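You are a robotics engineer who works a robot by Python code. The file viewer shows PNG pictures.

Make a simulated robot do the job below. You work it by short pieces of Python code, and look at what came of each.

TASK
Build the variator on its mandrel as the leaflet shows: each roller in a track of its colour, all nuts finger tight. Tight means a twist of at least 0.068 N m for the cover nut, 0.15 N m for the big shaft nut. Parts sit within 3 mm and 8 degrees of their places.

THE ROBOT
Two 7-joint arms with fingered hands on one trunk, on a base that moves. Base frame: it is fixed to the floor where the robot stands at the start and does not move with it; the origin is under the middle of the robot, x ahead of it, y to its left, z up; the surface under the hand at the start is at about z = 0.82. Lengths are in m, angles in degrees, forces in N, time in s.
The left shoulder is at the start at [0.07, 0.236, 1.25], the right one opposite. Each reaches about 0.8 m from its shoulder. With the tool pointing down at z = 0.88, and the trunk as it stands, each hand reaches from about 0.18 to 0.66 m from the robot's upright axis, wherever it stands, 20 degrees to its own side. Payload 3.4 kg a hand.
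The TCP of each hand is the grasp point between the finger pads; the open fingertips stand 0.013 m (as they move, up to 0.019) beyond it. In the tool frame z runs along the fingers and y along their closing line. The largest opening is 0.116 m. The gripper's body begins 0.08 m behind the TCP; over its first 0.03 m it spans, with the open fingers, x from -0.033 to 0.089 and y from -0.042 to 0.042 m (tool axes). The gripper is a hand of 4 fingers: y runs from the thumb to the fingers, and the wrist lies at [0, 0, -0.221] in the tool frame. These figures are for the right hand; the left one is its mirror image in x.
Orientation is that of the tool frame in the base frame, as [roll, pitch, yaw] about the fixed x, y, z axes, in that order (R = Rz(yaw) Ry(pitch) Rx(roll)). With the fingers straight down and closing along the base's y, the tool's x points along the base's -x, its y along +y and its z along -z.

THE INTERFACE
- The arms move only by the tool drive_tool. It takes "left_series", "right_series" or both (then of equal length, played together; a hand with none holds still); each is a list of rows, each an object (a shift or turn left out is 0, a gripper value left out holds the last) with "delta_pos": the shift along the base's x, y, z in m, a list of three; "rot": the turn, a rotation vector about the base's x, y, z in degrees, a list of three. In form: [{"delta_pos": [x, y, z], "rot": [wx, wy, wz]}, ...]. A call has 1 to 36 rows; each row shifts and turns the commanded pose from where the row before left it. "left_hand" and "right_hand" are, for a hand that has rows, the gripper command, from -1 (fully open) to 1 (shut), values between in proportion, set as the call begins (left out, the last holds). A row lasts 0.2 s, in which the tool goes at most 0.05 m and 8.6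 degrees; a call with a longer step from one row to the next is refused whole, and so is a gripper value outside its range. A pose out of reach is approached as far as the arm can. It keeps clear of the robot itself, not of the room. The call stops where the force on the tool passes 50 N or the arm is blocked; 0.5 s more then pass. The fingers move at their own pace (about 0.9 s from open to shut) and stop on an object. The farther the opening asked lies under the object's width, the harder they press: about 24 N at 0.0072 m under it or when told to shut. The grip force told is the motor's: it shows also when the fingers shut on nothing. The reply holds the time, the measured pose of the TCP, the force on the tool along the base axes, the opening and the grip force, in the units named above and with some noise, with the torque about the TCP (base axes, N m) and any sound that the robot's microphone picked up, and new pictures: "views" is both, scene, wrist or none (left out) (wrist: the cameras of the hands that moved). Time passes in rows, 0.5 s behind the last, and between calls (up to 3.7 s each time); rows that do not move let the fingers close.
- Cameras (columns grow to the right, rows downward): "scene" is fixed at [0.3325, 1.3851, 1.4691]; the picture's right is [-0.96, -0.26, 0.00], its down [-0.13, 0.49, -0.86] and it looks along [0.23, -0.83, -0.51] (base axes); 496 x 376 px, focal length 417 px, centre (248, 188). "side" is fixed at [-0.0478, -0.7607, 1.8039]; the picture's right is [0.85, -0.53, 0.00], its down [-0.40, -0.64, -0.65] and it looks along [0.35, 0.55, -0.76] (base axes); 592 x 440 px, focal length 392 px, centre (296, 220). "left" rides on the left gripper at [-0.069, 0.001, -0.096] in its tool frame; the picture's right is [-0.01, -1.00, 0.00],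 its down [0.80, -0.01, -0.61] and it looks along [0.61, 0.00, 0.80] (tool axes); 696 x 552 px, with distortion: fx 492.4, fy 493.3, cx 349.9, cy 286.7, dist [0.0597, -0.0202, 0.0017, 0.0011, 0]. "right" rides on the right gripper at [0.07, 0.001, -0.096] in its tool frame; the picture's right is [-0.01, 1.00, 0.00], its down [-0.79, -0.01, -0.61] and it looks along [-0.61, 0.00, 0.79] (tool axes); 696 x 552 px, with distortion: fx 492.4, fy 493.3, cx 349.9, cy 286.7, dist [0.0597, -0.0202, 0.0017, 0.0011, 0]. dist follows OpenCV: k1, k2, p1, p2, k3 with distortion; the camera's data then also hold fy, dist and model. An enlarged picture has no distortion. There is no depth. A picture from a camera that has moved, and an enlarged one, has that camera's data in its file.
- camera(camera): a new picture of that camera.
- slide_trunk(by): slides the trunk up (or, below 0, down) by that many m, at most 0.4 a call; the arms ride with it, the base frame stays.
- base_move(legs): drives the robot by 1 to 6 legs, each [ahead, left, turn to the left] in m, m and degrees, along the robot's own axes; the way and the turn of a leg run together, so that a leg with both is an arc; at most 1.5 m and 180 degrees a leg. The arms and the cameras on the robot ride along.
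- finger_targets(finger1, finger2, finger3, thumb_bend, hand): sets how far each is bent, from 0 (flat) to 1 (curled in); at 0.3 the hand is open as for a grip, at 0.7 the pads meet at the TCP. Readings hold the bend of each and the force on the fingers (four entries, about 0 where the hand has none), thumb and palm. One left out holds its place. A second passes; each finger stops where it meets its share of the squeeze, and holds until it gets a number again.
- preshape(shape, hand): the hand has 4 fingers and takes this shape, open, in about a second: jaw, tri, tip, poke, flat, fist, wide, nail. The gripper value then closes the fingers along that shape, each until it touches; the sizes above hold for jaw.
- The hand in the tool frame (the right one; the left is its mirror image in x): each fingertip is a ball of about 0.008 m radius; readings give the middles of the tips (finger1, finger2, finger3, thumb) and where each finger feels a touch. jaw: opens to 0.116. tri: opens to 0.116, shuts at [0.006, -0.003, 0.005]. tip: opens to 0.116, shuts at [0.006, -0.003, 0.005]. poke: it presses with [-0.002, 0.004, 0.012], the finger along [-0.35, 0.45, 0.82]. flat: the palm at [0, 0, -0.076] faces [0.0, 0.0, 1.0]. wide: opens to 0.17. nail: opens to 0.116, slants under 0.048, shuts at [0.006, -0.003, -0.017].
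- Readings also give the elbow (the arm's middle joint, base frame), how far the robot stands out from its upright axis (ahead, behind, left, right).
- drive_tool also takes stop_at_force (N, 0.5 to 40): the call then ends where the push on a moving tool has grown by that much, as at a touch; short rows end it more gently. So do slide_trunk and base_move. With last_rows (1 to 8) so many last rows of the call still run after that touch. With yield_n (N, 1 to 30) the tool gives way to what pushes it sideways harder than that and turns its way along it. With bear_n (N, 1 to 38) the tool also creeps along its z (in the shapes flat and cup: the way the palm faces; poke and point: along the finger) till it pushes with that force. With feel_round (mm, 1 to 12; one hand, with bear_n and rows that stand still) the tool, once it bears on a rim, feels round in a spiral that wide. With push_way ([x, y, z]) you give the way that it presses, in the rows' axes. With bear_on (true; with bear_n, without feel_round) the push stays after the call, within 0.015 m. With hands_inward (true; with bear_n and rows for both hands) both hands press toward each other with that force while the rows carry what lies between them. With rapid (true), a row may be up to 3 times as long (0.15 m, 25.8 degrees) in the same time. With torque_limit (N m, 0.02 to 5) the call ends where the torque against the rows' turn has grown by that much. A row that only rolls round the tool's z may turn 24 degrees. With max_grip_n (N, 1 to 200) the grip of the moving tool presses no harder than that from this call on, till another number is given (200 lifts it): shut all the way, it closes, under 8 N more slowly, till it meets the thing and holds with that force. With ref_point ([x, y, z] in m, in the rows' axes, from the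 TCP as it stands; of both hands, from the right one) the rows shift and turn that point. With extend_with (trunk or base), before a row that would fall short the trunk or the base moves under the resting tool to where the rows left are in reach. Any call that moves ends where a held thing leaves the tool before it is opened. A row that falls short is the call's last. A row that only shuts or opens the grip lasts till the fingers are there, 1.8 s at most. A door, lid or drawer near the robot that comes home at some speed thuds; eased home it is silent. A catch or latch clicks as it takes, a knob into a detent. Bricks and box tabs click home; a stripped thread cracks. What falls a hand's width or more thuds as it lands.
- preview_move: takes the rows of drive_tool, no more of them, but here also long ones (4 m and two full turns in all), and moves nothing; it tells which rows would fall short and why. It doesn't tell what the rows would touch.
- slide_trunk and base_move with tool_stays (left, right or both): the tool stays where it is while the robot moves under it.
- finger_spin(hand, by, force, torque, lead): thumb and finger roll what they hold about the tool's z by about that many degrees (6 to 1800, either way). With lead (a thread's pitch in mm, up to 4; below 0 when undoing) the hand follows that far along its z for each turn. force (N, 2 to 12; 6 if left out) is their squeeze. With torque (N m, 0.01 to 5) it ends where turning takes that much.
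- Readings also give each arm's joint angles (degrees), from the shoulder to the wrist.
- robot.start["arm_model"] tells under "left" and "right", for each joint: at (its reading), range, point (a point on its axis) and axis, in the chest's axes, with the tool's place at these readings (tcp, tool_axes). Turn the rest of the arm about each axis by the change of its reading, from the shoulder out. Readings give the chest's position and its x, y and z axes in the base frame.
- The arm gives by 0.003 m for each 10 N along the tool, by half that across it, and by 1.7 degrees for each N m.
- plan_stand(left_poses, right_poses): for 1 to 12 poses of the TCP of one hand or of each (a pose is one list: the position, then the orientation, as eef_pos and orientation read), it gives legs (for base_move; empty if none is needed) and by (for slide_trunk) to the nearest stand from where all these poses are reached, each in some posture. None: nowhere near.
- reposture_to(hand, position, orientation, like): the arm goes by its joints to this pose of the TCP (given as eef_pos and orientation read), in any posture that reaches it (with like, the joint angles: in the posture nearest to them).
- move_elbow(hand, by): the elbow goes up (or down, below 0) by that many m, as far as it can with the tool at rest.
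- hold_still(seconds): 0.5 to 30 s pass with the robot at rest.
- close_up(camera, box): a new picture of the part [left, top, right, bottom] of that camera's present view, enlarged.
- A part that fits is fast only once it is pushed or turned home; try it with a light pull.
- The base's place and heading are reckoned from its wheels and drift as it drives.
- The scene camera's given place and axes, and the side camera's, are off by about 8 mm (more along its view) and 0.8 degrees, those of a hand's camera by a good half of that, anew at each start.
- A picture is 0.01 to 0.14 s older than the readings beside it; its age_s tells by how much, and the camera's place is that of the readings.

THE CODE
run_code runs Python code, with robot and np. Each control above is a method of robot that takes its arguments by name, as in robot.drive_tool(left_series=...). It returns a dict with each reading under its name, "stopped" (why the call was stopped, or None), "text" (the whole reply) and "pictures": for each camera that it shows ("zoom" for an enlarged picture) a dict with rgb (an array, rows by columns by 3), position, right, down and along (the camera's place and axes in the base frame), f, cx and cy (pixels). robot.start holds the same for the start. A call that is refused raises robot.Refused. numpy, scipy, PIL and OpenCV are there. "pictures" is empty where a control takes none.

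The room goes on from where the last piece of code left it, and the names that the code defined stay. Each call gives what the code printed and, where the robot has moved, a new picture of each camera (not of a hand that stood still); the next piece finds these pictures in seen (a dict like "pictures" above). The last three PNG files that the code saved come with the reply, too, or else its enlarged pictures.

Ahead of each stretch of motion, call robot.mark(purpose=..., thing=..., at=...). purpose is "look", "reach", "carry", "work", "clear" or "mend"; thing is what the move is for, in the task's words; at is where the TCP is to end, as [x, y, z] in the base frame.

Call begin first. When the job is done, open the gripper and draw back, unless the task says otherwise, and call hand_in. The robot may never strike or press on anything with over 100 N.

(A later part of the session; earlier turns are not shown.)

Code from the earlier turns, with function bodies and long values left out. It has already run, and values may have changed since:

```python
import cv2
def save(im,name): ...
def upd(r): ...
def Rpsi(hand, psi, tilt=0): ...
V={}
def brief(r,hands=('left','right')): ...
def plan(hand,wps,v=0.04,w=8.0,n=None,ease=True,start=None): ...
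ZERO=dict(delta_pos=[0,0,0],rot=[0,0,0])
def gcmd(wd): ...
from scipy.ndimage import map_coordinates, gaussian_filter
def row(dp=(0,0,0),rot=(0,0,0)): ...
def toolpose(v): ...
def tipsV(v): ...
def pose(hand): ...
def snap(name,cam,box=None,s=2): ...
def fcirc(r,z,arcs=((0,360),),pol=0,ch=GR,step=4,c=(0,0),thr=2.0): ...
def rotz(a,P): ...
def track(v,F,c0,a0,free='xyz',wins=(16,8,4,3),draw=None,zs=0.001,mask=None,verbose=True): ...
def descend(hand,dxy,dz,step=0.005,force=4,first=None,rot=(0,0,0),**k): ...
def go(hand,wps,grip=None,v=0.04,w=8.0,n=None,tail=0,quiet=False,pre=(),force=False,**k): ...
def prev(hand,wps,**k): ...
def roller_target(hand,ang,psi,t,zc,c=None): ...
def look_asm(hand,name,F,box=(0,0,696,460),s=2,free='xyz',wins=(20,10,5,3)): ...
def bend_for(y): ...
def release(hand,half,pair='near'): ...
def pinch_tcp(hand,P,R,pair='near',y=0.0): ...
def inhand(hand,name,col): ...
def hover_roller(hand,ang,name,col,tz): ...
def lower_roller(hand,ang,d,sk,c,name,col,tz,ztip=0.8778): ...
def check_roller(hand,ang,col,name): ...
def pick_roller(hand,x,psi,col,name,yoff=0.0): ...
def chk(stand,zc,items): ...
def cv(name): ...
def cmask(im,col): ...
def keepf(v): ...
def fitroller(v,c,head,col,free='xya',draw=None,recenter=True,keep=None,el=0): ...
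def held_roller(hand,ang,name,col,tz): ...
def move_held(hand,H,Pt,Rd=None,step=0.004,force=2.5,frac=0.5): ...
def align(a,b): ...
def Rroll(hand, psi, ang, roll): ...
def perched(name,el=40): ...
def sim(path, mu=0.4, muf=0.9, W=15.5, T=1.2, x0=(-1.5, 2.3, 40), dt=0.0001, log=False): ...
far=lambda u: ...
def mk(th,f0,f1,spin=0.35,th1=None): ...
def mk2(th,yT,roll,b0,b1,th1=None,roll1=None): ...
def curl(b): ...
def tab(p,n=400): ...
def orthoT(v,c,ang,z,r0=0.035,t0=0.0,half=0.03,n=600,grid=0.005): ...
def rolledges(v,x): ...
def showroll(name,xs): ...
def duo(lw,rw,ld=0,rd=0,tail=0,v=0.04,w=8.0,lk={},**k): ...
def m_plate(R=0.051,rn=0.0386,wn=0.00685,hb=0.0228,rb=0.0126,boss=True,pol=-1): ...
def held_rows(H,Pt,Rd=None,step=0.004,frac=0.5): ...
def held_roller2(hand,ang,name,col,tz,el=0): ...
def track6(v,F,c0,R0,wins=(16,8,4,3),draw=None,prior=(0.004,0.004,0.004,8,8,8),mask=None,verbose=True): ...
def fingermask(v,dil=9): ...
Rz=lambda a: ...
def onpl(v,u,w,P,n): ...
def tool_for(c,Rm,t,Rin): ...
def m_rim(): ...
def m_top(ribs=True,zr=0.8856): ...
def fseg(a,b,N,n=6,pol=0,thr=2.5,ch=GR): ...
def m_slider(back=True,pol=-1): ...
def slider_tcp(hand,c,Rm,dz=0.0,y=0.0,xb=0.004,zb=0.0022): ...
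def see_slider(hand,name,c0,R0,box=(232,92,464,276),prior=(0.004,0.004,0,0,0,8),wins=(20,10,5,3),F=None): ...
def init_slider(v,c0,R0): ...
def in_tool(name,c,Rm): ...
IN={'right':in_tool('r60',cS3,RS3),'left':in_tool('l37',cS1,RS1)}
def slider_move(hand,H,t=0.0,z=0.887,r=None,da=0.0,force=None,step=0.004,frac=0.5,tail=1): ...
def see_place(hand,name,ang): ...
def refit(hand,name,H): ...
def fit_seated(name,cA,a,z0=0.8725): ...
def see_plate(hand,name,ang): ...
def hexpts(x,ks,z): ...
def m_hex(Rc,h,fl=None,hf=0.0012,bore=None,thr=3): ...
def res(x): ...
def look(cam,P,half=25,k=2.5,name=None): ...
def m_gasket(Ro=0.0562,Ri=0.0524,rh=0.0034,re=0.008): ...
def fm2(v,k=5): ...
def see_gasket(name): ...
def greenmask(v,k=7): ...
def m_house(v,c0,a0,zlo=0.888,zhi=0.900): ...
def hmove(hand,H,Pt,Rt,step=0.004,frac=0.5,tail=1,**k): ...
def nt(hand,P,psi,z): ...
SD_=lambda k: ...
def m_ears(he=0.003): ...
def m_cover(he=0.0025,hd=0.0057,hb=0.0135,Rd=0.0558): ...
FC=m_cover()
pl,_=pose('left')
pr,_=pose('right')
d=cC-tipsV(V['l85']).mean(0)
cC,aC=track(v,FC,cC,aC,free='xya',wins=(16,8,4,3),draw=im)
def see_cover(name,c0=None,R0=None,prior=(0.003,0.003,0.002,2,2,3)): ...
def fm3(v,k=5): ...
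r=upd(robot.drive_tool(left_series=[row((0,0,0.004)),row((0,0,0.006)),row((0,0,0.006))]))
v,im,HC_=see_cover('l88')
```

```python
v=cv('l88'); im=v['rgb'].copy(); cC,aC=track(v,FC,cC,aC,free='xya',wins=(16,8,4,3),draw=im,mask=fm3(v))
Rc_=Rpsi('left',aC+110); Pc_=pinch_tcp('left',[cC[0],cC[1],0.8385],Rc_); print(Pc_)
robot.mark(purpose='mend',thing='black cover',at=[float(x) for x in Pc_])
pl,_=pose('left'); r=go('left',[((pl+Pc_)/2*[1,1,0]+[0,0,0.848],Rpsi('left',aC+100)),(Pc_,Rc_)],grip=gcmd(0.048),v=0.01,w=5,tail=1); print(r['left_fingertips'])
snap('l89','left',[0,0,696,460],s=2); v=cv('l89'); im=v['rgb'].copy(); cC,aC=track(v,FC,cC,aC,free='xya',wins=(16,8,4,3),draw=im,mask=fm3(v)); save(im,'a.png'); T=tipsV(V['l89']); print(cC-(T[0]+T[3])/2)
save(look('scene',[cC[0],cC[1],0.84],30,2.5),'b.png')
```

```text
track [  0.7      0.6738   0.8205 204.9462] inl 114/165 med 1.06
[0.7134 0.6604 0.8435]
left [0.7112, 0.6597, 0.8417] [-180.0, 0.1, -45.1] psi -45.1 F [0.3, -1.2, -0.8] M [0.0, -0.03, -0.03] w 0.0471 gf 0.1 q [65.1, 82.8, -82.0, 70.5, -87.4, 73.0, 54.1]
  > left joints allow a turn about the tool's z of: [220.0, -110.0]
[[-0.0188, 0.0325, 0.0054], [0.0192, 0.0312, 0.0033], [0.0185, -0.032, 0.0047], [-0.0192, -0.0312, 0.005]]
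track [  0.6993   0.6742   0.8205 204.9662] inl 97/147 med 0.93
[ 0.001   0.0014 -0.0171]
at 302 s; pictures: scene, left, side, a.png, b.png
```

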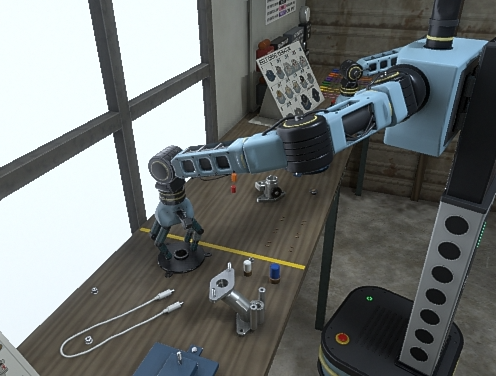

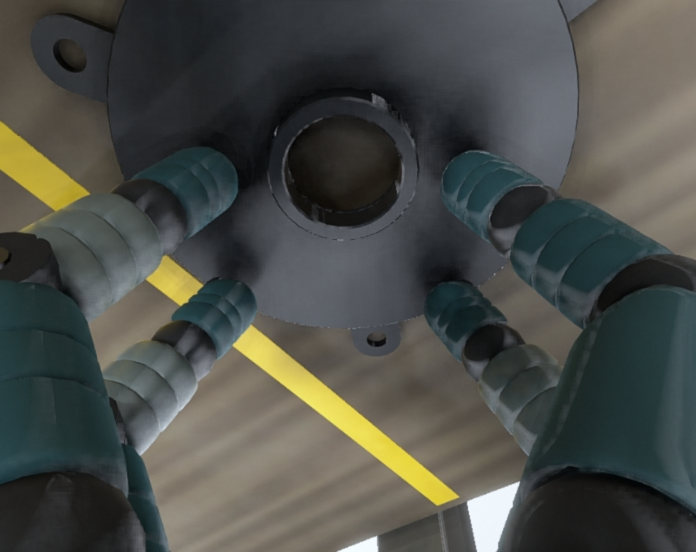

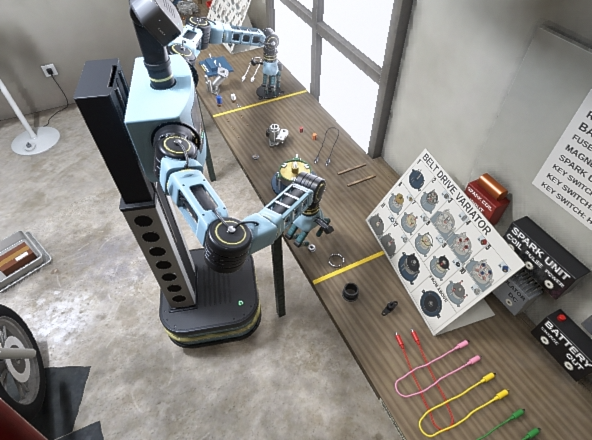

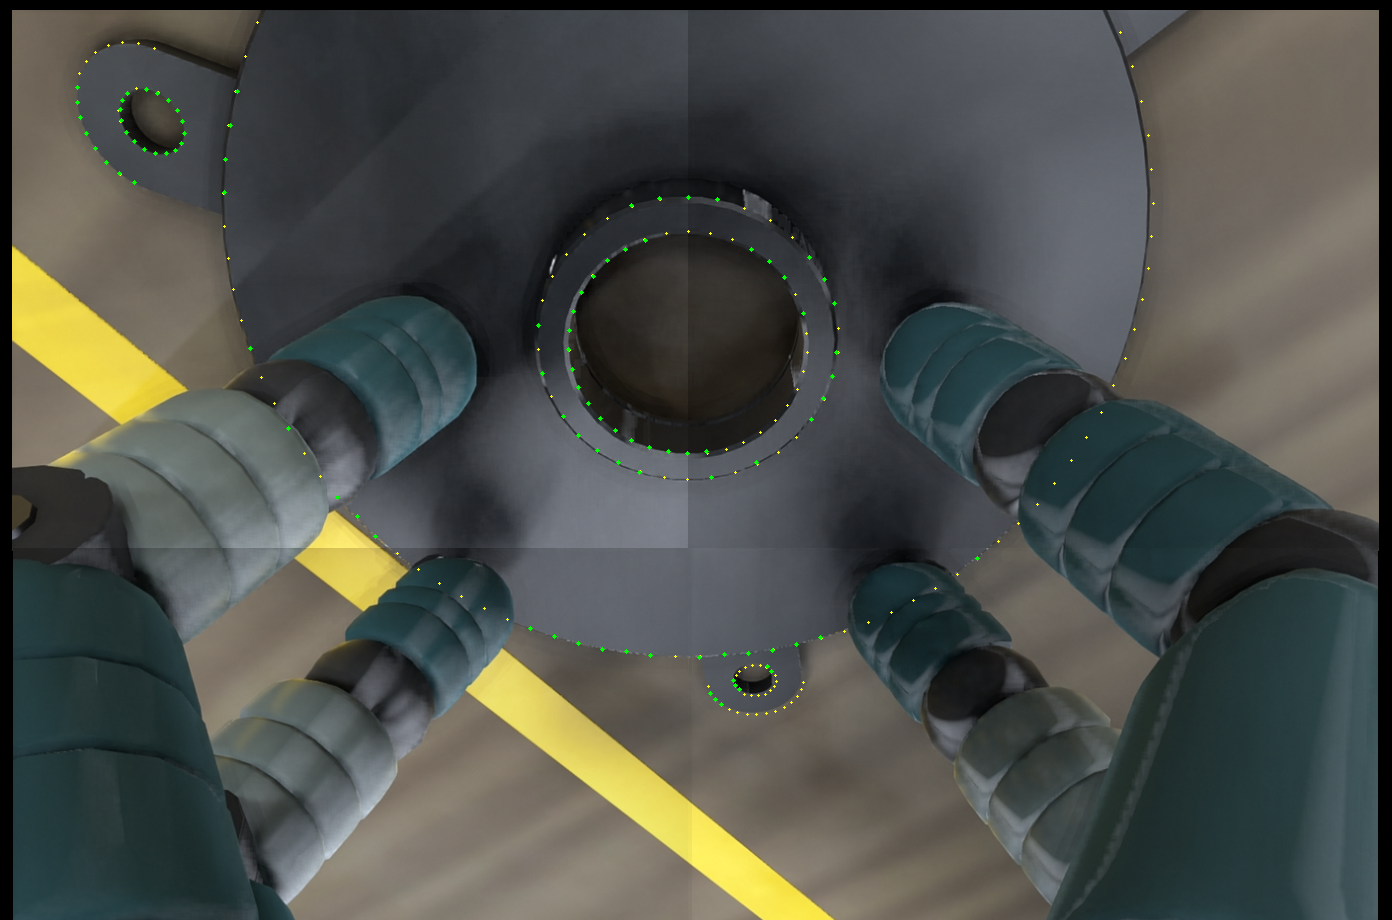

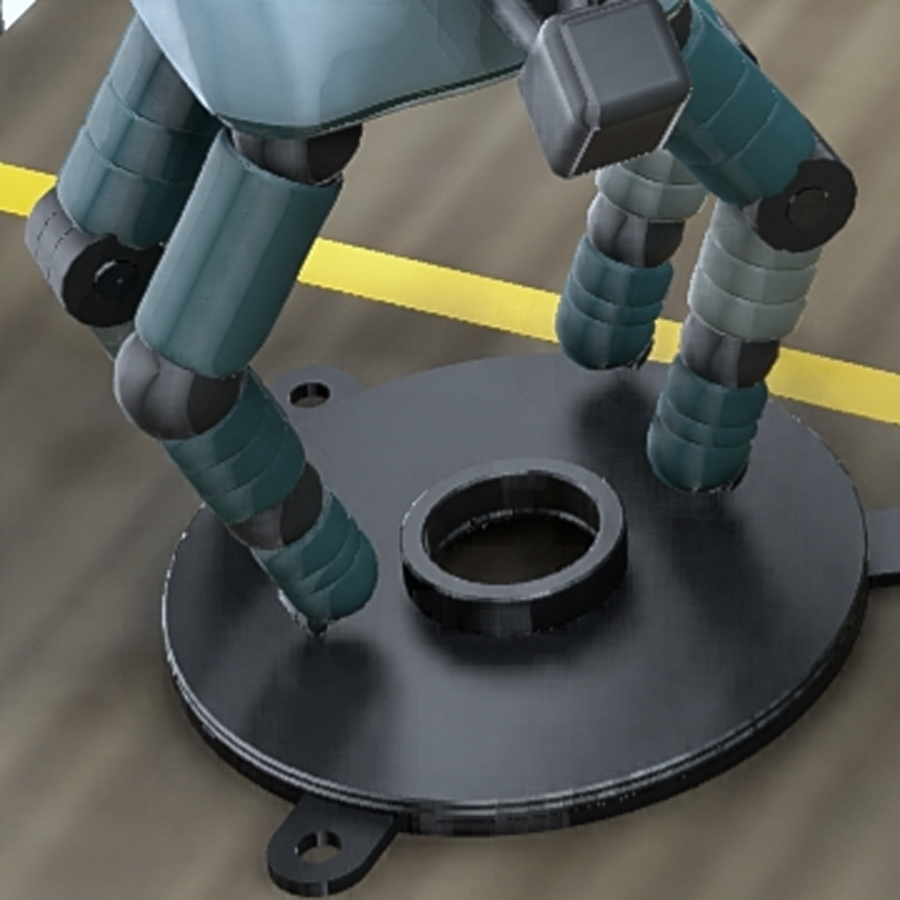

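```python
r=descend('left',(0.0008,0.001),-0.006,step=0.002,force=3)
r=upd(robot.drive_tool(left_series=[ZERO],left_hand=gcmd(0.025),max_grip_n=8,bear_n=4)); brief(r,('left',)); print(r['left_fingertips'],r['left_finger forces'],r['left_bend'])
v,im,HC_=see_cover('l90',cC,Rz(aC)); save(im,'a.png'); print(tipsV(V['l90']).round(4))
save(look('scene',[cC[0],cC[1],0.84],30,2.5),'b.png')
```

```text
STOPPED: stopped in row 3 (left hand): the force on the tool changed by as much as was asked; the commanded pose now lies on the row's line, as far along as the tool got
left [0.7119, 0.6609, 0.8409] [-180.0, 0.1, -45.2] psi -45.2 F [0.0, -0.3, 0.0] M [0.02, 0.02, -0.02] w 0.0479 gf 0.0 q [64.8, 82.4, -82.0, 69.8, -87.2, 72.8, 53.6]
  > left joints allow a turn about the tool's z of: [220.0, -110.0]
  > stopped in row 3 (left hand): the force on the tool changed by as much as was asked; the commanded pose now lies on the row's line, as far along as the tool got
[0.4, 0.0, 0.0, 0.0, 0.0, 0.0]
left [0.7118, 0.6609, 0.8407] [-179.9, 0.1, -45.1] psi -45.1 F [0.8, 0.7, 4.0] M [0.04, 0.04, 0.0] w 0.0287 gf 8.2 q [64.7, 82.3, -82.0, 69.6, -87.4, 72.7, 53.8]
  > left_touch: [[-0.0205, 0.0178, 0.0056], -, -, [-0.0173, -0.018, 0.005]]
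  > left joints allow a turn about the tool's z of: [220.0, -110.0]
[[-0.0183, 0.0223, 0.0038], [0.0193, 0.0107, 0.001], [0.0192, -0.0116, 0.0014], [-0.0192, -0.0232, 0.0046]] [8.2, 0.0, 0.0, 0.0, 8.9, 0.0] [0.6, 0.7, 0.7, 0.59]
track6 [0.6997 0.6744 0.8205] ang -156.6 lean(x,y) 0.1 0.7 inl 94/118 med 0.67
in tool [-19.1  -0.3  20.3]
[[0.6843 0.6578 0.8369]
 [0.719  0.6394 0.8397]
 [0.7347 0.6553 0.8394]
 [0.7158 0.6906 0.8363]]
at 304 s; pictures: scene, left, side, a.png, b.png
```

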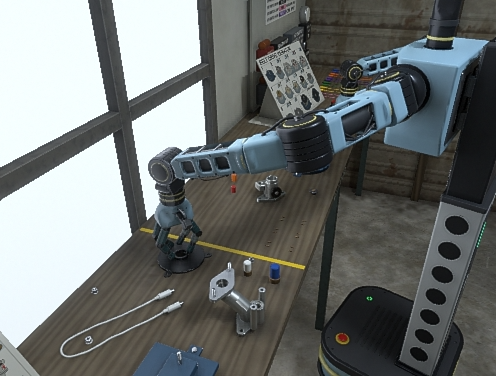

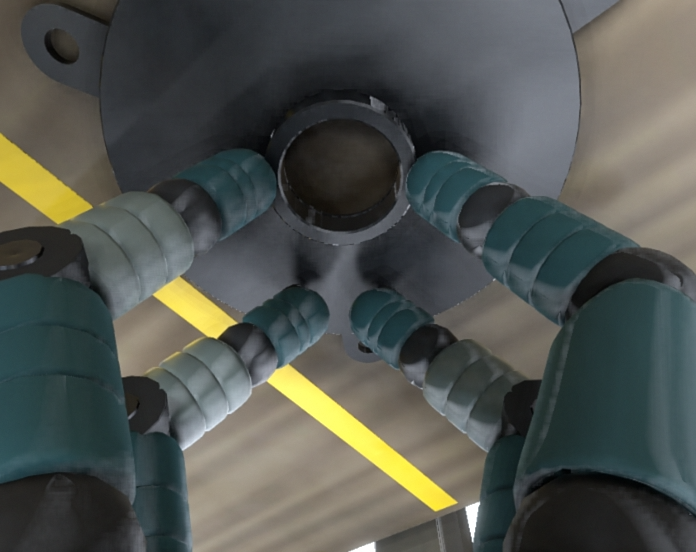

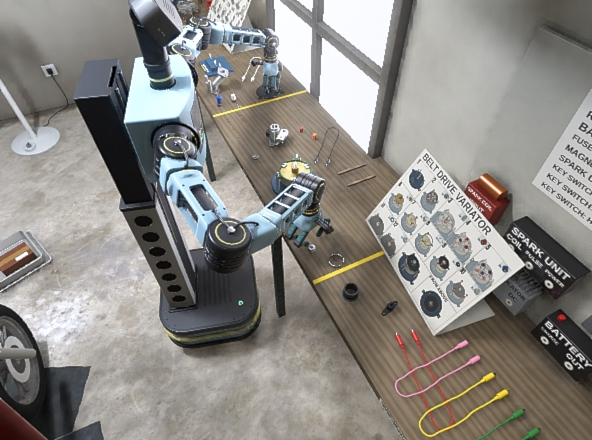

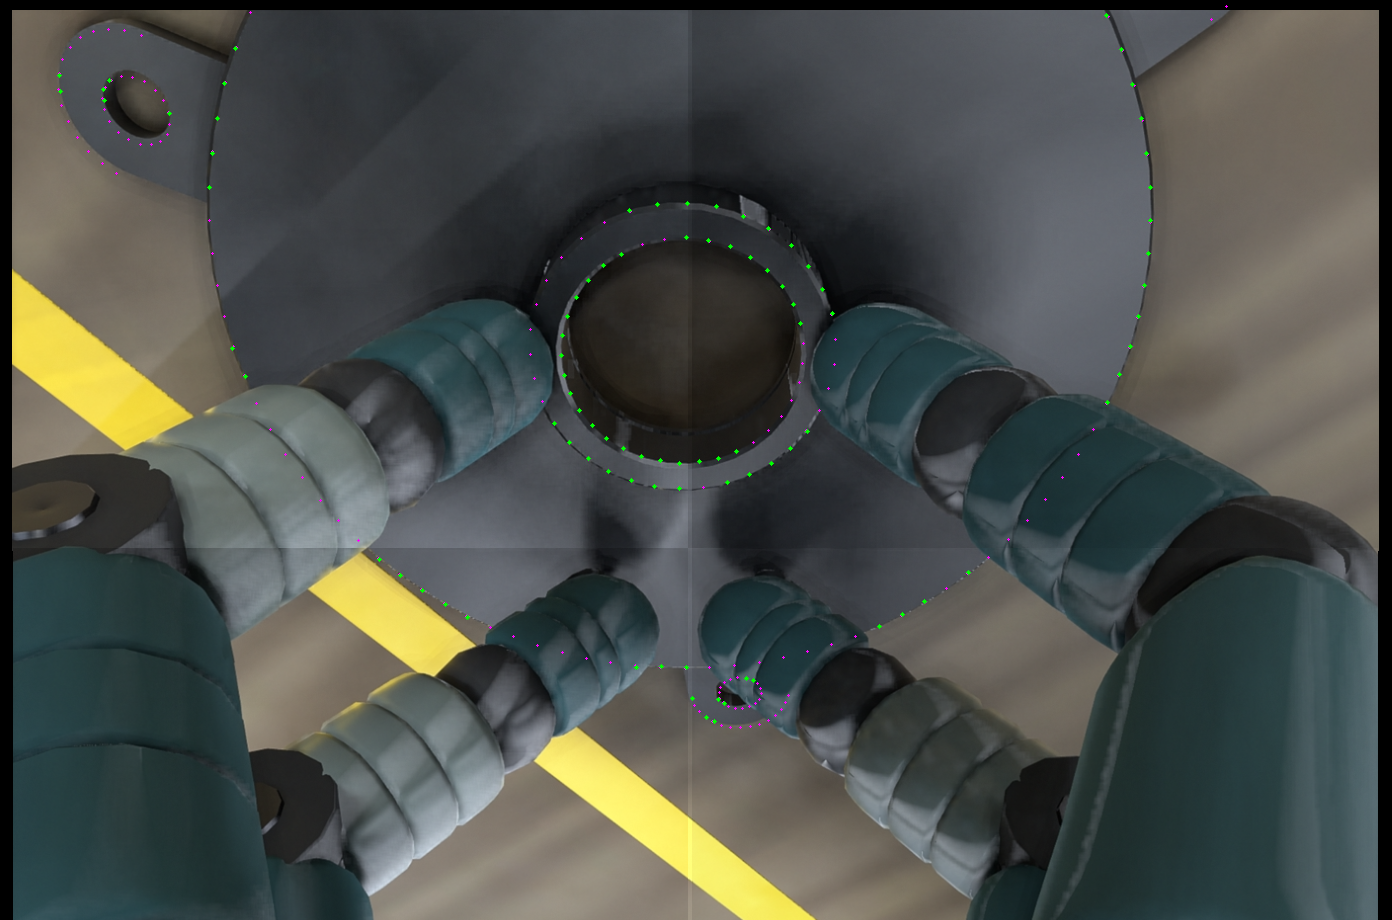

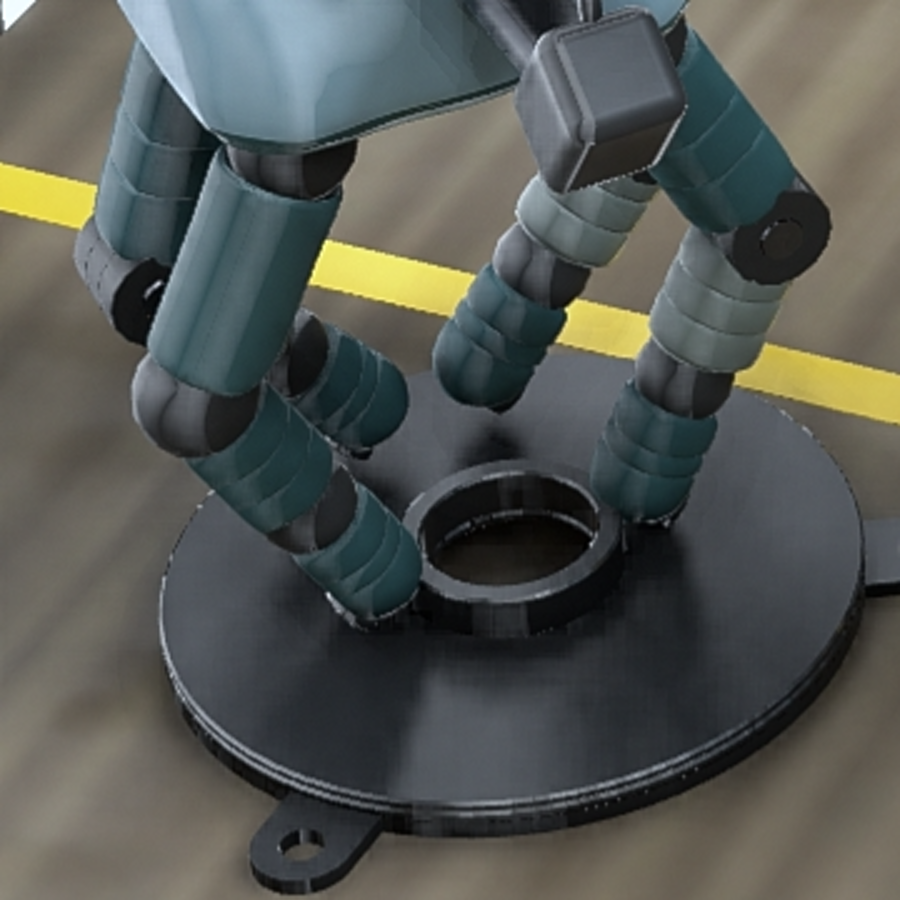

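```python
robot.mark(purpose='carry',thing='black cover',at=[0.49,0.08,0.94])
r=upd(robot.drive_tool(left_series=[row((0,0,0.004)),row((0,0,0.006)),row((0,0,0.006))])); brief(r,('left',)); print(r['left_fingertips'],r['left_finger forces'])
v,im,HC_=see_cover('l91'); save(im,'a.png')
save(look('scene',[cC[0],cC[1],0.85],30,2.5),'b.png')
```

```text
left [0.7121, 0.6606, 0.8556] [-180.0, 0.0, -45.2] psi -45.2 F [0.6, 0.6, 0.0] M [0.0, 0.01, 0.02] w 0.0227 gf 0.0 q [65.9, 83.4, -80.9, 71.1, -87.9, 74.9, 54.1]
  > left joints allow a turn about the tool's z of: [220.0, -110.0]
[[-0.0191, 0.0161, 0.0038], [0.0194, 0.0158, 0.0029], [0.0194, -0.0157, 0.0029], [-0.0189, -0.018, 0.0032]] [0.1, 0.0, 0.0, 0.0, 0.1, 0.1]
track6 [0.6997 0.6752 0.8361] ang -157.4 lean(x,y) 0.2 0.1 inl 15/16 med 0.28
in tool [-20.   -0.5  19.3]
at 306 s; pictures: scene, left, side, a.png, b.png
```

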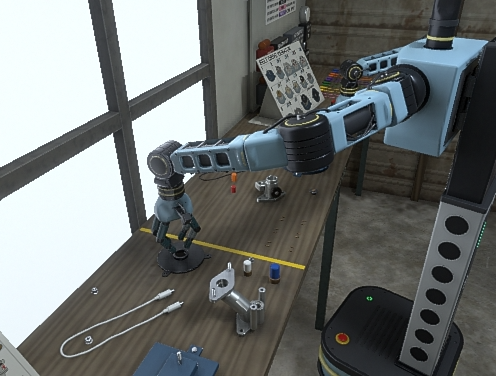

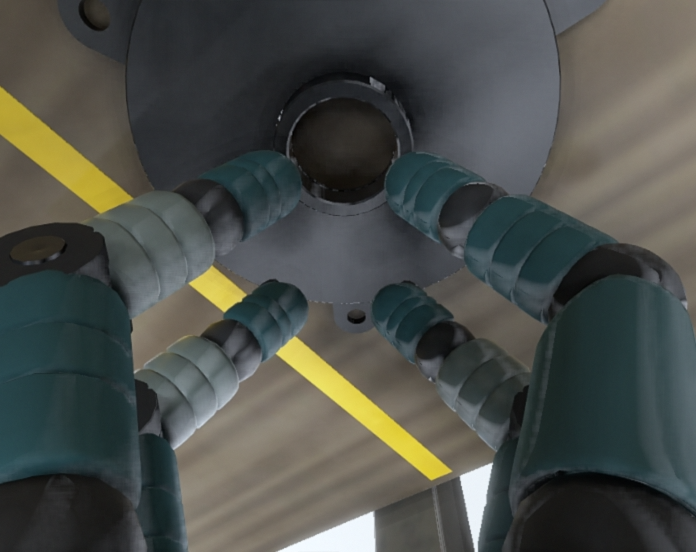

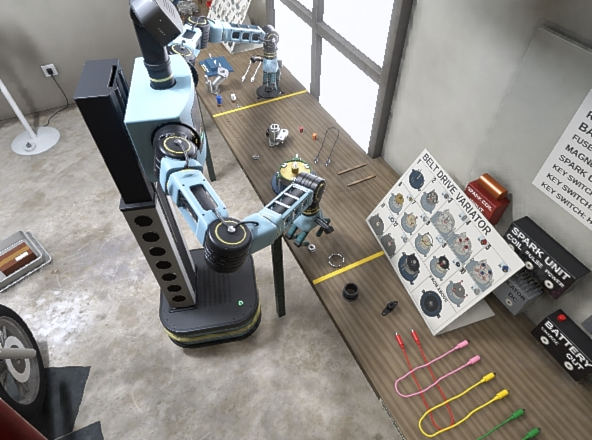

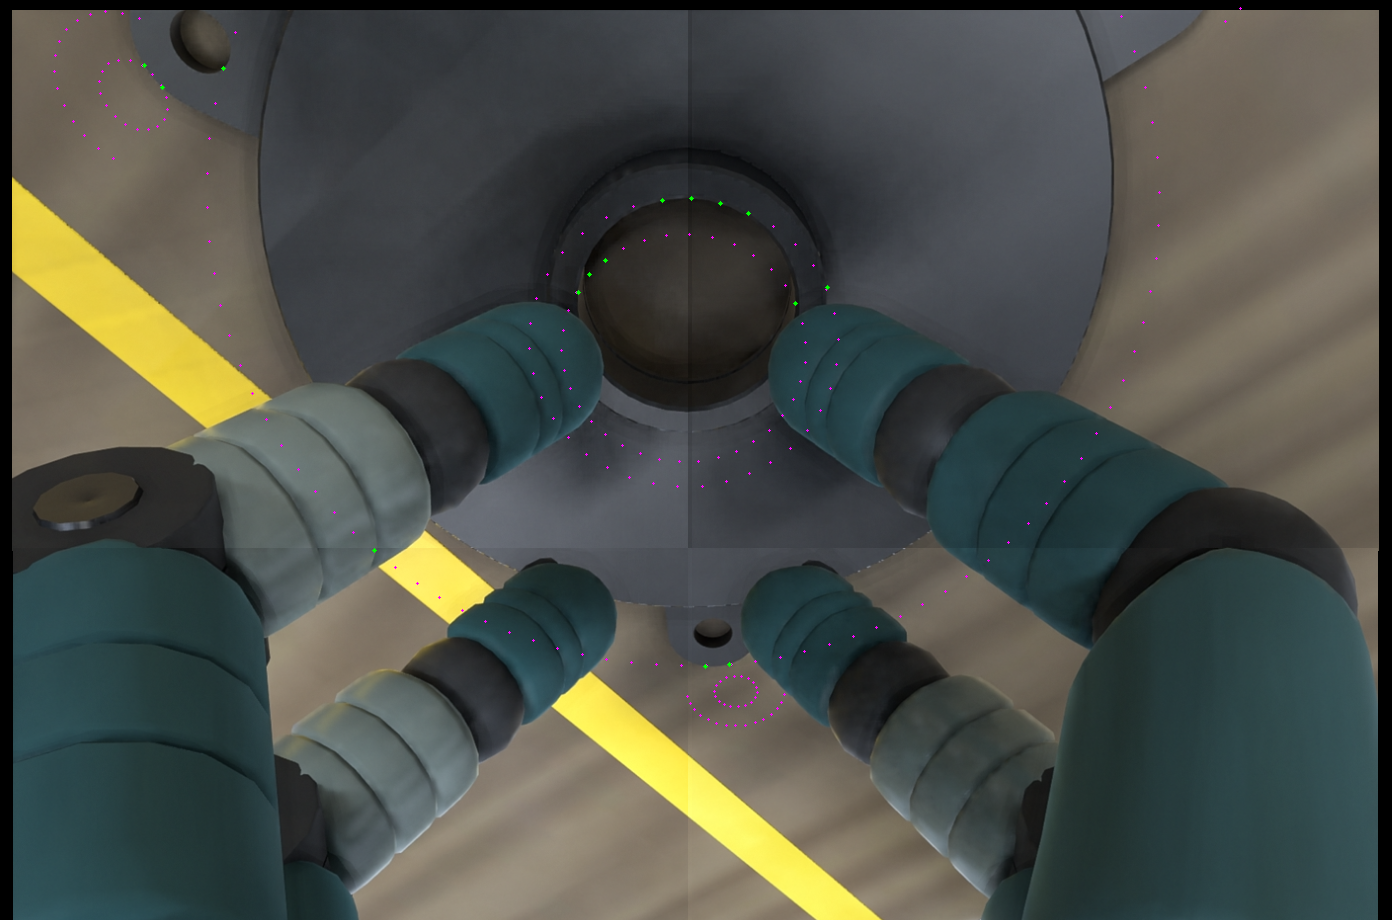

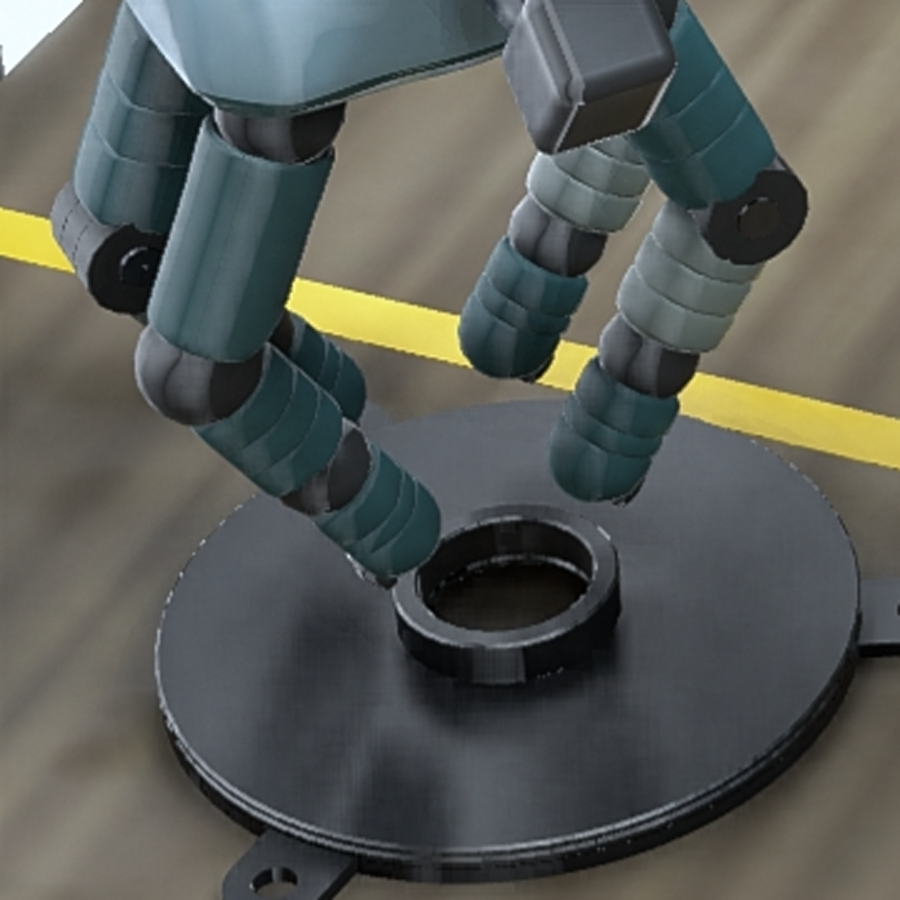

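```python
v=cv('l91'); im=v['rgb'].copy(); cC,aC=track(v,FC,cC,203.0,free='xya',wins=(24,12,6,3),draw=im,mask=fm3(v))
Rc_=Rpsi('left',315); Pc_=np.array([cC[0],cC[1],0.8262+0.009+0.004])-Rc_.apply([-0.019,0,-0.016]); print(Pc_)
robot.mark(purpose='mend',thing='black cover',at=[float(x) for x in Pc_])
r=upd(robot.preshape(shape='nail',hand='left'))
pl,_=pose('left')
r=upd(robot.drive_tool(left_series=plan('left',[([Pc_[0],Pc_[1],0.845],Rc_)],n=4),left_hand=gcmd(0.046))); brief(r,('left',)); print(r['left_fingertips'])
snap('l92','left',[0,0,696,460],s=2); v=cv('l92'); im=v['rgb'].copy(); cC,aC=track(v,FC,cC,aC,free='xya',wins=(16,8,4,3),draw=im,mask=fm3(v)); save(im,'a.png'); T=tipsV(V['l92']); print(cC-(T[0]+T[3])/2)
save(look('scene',[cC[0],cC[1],0.85],30,2.5),'b.png')
```

```text
track [  0.7002   0.6749   0.8205 205.3373] inl 51/88 med 1.12
[0.7136 0.6614 0.8232]
left [0.7138, 0.6609, 0.8458] [-180.0, 0.0, -45.2] psi -45.2 F [-0.8, 0.1, 0.1] M [0.0, -0.02, 0.01] w 0.049 gf 4.2 q [64.9, 82.5, -81.3, 69.9, -87.5, 73.4, 53.7]
  > left joints allow a turn about the tool's z of: [220.0, -110.0]
[[-0.0186, 0.0285, -0.0117], [0.0196, 0.0286, -0.0123], [0.019, -0.0292, -0.0118], [-0.0195, -0.0283, -0.0124]]
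track [  0.7009   0.6743   0.8205 204.5875] inl 69/98 med 0.90
[ 0.0002  0.0006 -0.0373]
at 308 s; pictures: scene, left, side, a.png, b.png
```

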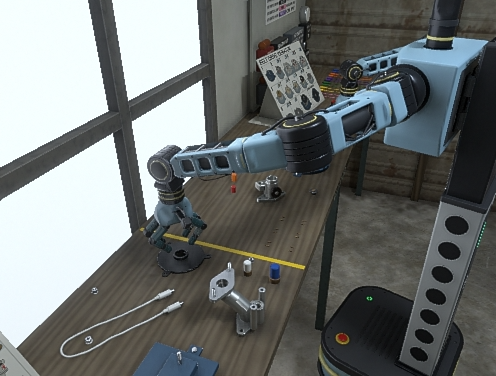

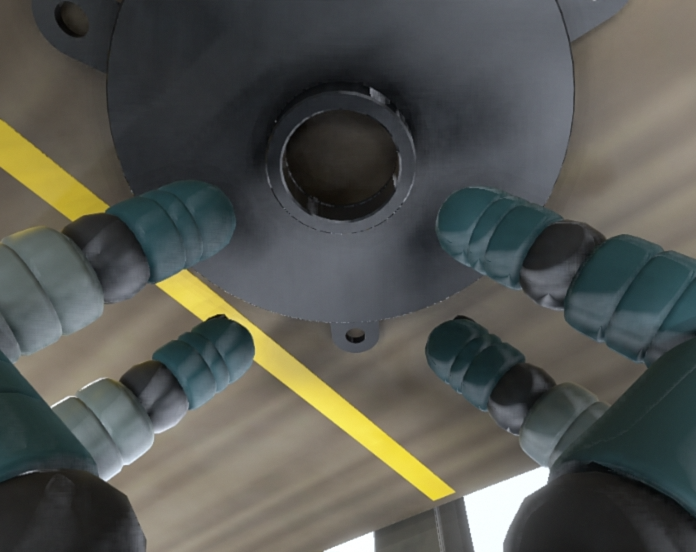

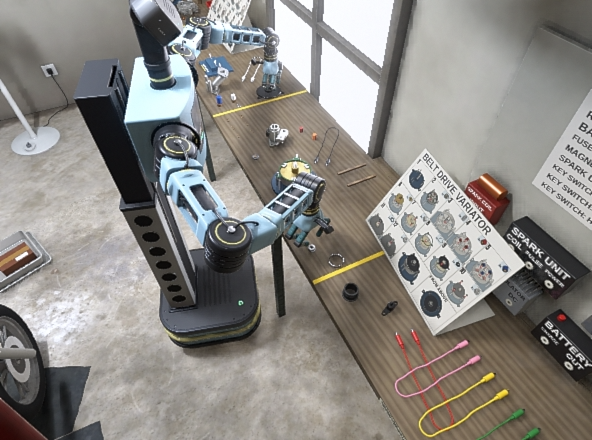

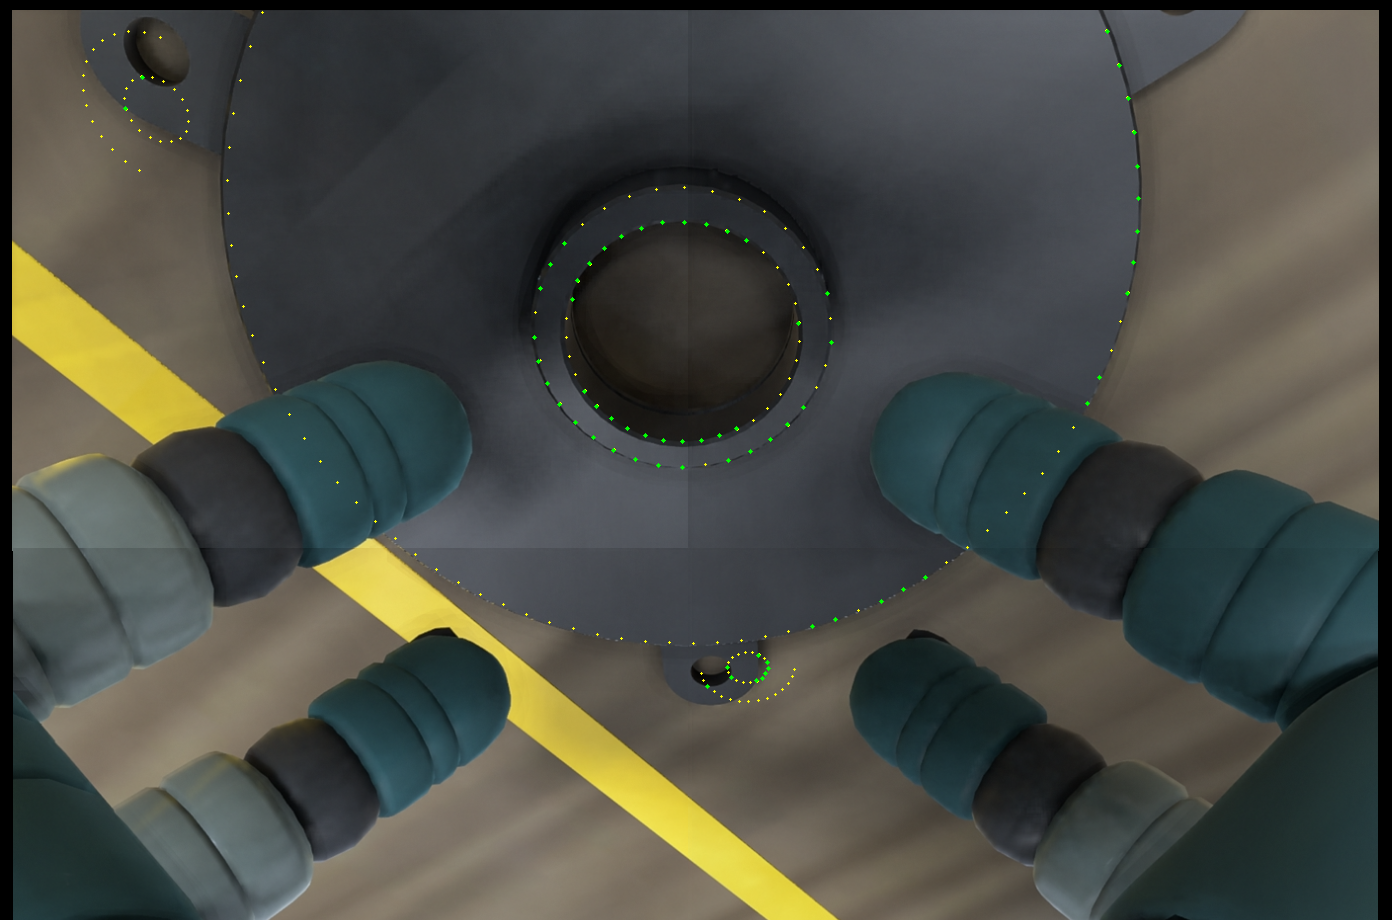

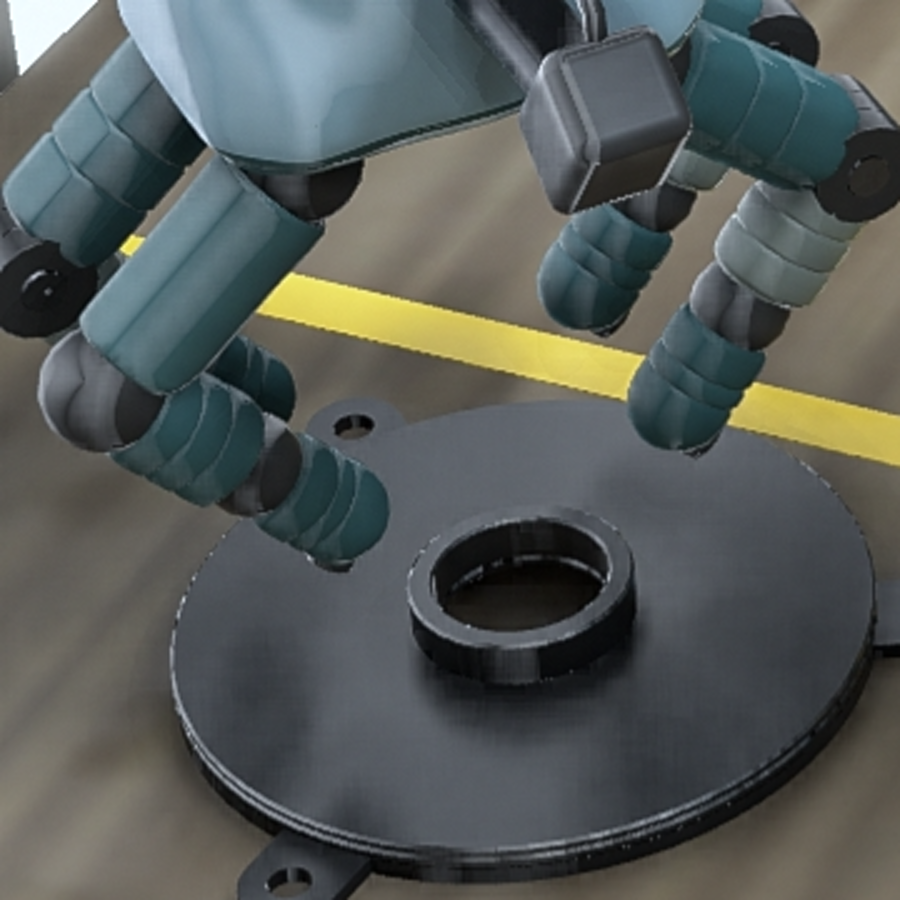

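```python
FC=m_cover(he=0.003,hd=0.0063,hb=0.0143)
im=v['rgb'].copy(); cC,aC=track(v,FC,cC,199.5,free='xya',wins=(16,8,4,3),draw=im,mask=fm3(v)); d=cC-(T[0]+T[3])/2; print(d)
rr=[row((d[0],d[1],-0.006)),row((0,0,-0.006)),row((0,0,-0.005))]+[row((0,0,-0.002))]*6
r=upd(robot.drive_tool(left_series=rr,stop_at_force=3)); brief(r,('left',)); print(r['left_fingertips'],r['left_finger forces'])
snap('l93','left',[0,0,696,460],s=2); v=cv('l93'); im=v['rgb'].copy(); cC,aC=track(v,FC,cC,aC,free='xya',wins=(16,8,4,3),draw=im,mask=fm3(v)); save(im,'a.png'); T=tipsV(V['l93']); print(cC-(T[0]+T[3])/2)
save(look('scene',[cC[0],cC[1],0.84],24,3),'b.png')
```

```text
track [  0.7005   0.6745   0.8205 199.202 ] inl 104/148 med 0.78
[-0.0002  0.0007 -0.0373]
STOPPED: stopped in row 9 (left hand): the force on the tool changed by as much as was asked; the commanded pose now lies on the row's line, as far along as the tool got
left [0.7139, 0.6619, 0.8228] [-180.0, 0.0, -45.2] psi -45.2 F [-0.3, 0.3, -0.2] M [0.0, -0.03, -0.03] w 0.0454 gf 0.1 q [62.4, 80.7, -82.2, 67.4, -86.6, 70.2, 52.7]
  > left joints allow a turn about the tool's z of: [220.0, -110.0]
  > stopped in row 9 (left hand): the force on the tool changed by as much as was asked; the commanded pose now lies on the row's line, as far along as the tool got
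[[-0.019, 0.0278, -0.0135], [0.0193, 0.0287, -0.0139], [0.0193, -0.028, -0.0144], [-0.0185, -0.0279, -0.0132]] [0.0, 0.2, 0.0, 0.1, 0.0, 0.0]
track [  0.7007   0.6755   0.8205 199.2507] inl 95/137 med 0.98
[-0.0011 -0.0002 -0.0156]
at 310 s; pictures: scene, left, side, a.png, b.png
```

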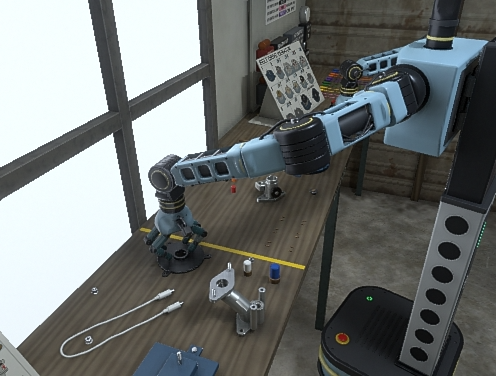

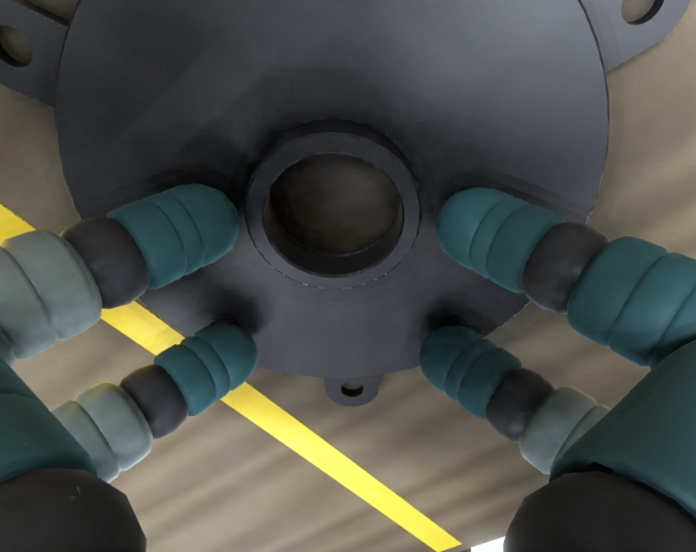

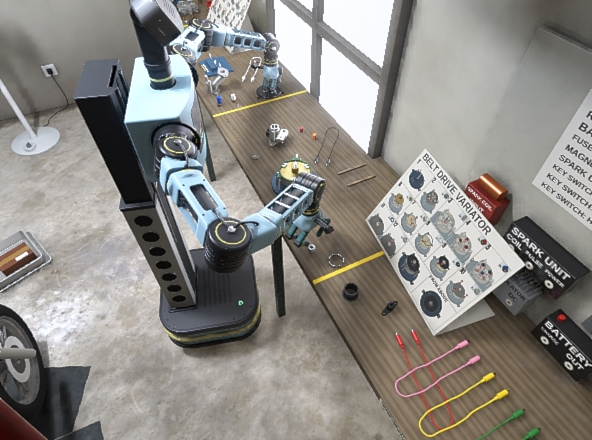

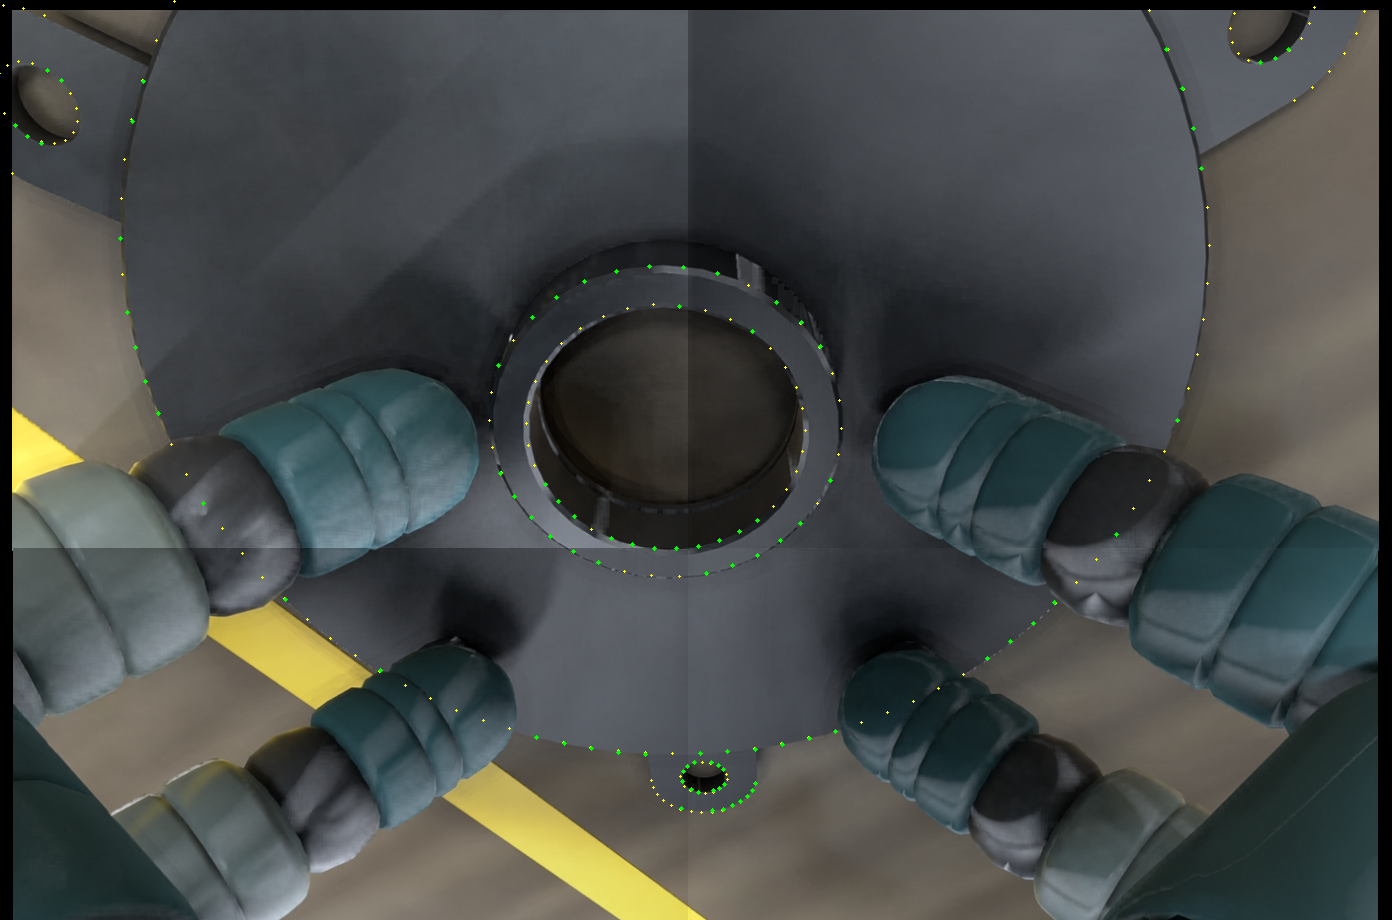

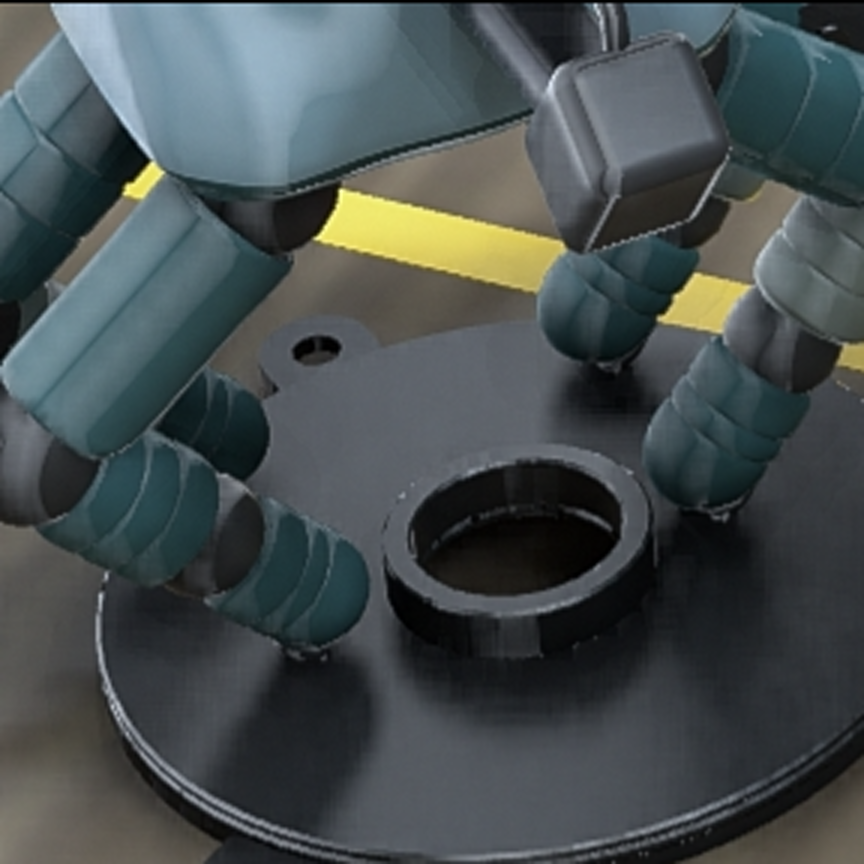

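```python
r=upd(robot.drive_tool(left_series=[row((-0.0008,-0.0003,0)),ZERO,ZERO,ZERO],left_hand=gcmd(0.036),bear_n=3)); brief(r,('left',)); print(r['left_fingertips'],r['left_finger forces'])
r=upd(robot.drive_tool(left_series=[ZERO],left_hand=1,max_grip_n=12,bear_n=4)); brief(r,('left',)); print(r['left_fingertips'],r['left_finger forces'],r['left_bend'])
v,im,HC_=see_cover('l94',cC,Rz(aC)); save(im,'a.png'); print(tipsV(V['l94']).round(4))
save(look('scene',[cC[0],cC[1],0.84],24,3),'b.png')
```

```text
left [0.7123, 0.6612, 0.8199] [-180.0, 0.0, -45.2] psi -45.2 F [-0.7, 0.4, 2.4] M [-0.01, 0.04, 0.02] w 0.0353 gf 0.0 q [62.0, 80.7, -82.3, 67.5, -86.5, 69.8, 52.8]
  > left_touch: [[-0.0174, 0.025, -0.0078], -, [0.0187, -0.0236, -0.0073], [-0.0204, -0.0207, -0.0116]]
  > left joints allow a turn about the tool's z of: [220.0, -110.0]
[[-0.0189, 0.025, -0.0176], [0.0191, 0.0252, -0.0167], [0.0196, -0.0252, -0.0166], [-0.019, -0.0253, -0.0164]] [1.3, 0.2, 0.3, 0.0, 0.4, 0.1]
left [0.7123, 0.661, 0.8194] [-179.9, 0.1, -45.2] psi -45.2 F [0.2, -0.9, 3.7] M [0.08, 0.04, 0.02] w 0.0254 gf 0.1 q [62.0, 80.6, -82.3, 67.4, -86.6, 69.7, 52.9]
  > left_touch: [[-0.0179, 0.0205, -0.0108], -, -, [-0.0202, -0.0219, -0.0101]]
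  > left joints allow a turn about the tool's z of: [220.0, -110.0]
[[-0.0189, 0.0241, -0.0167], [0.0192, 0.0131, -0.017], [0.0189, -0.0129, -0.0169], [-0.019, -0.0253, -0.0164]] [1.8, 0.1, 0.0, 0.1, 2.4, 0.0] [0.63, 0.72, 0.72, 0.48]
track6 [0.7006 0.6754 0.8197] ang -161.1 lean(x,y) 0.3 0.4 inl 118/147 med 0.64
in tool [-18.7  -0.6  -0.5]
[[0.6829 0.658  0.8357]
 [0.7177 0.6389 0.8361]
 [0.7358 0.6575 0.8361]
 [0.7177 0.693  0.8357]]
at 314 s; pictures: scene, left, side, a.png, b.png
```

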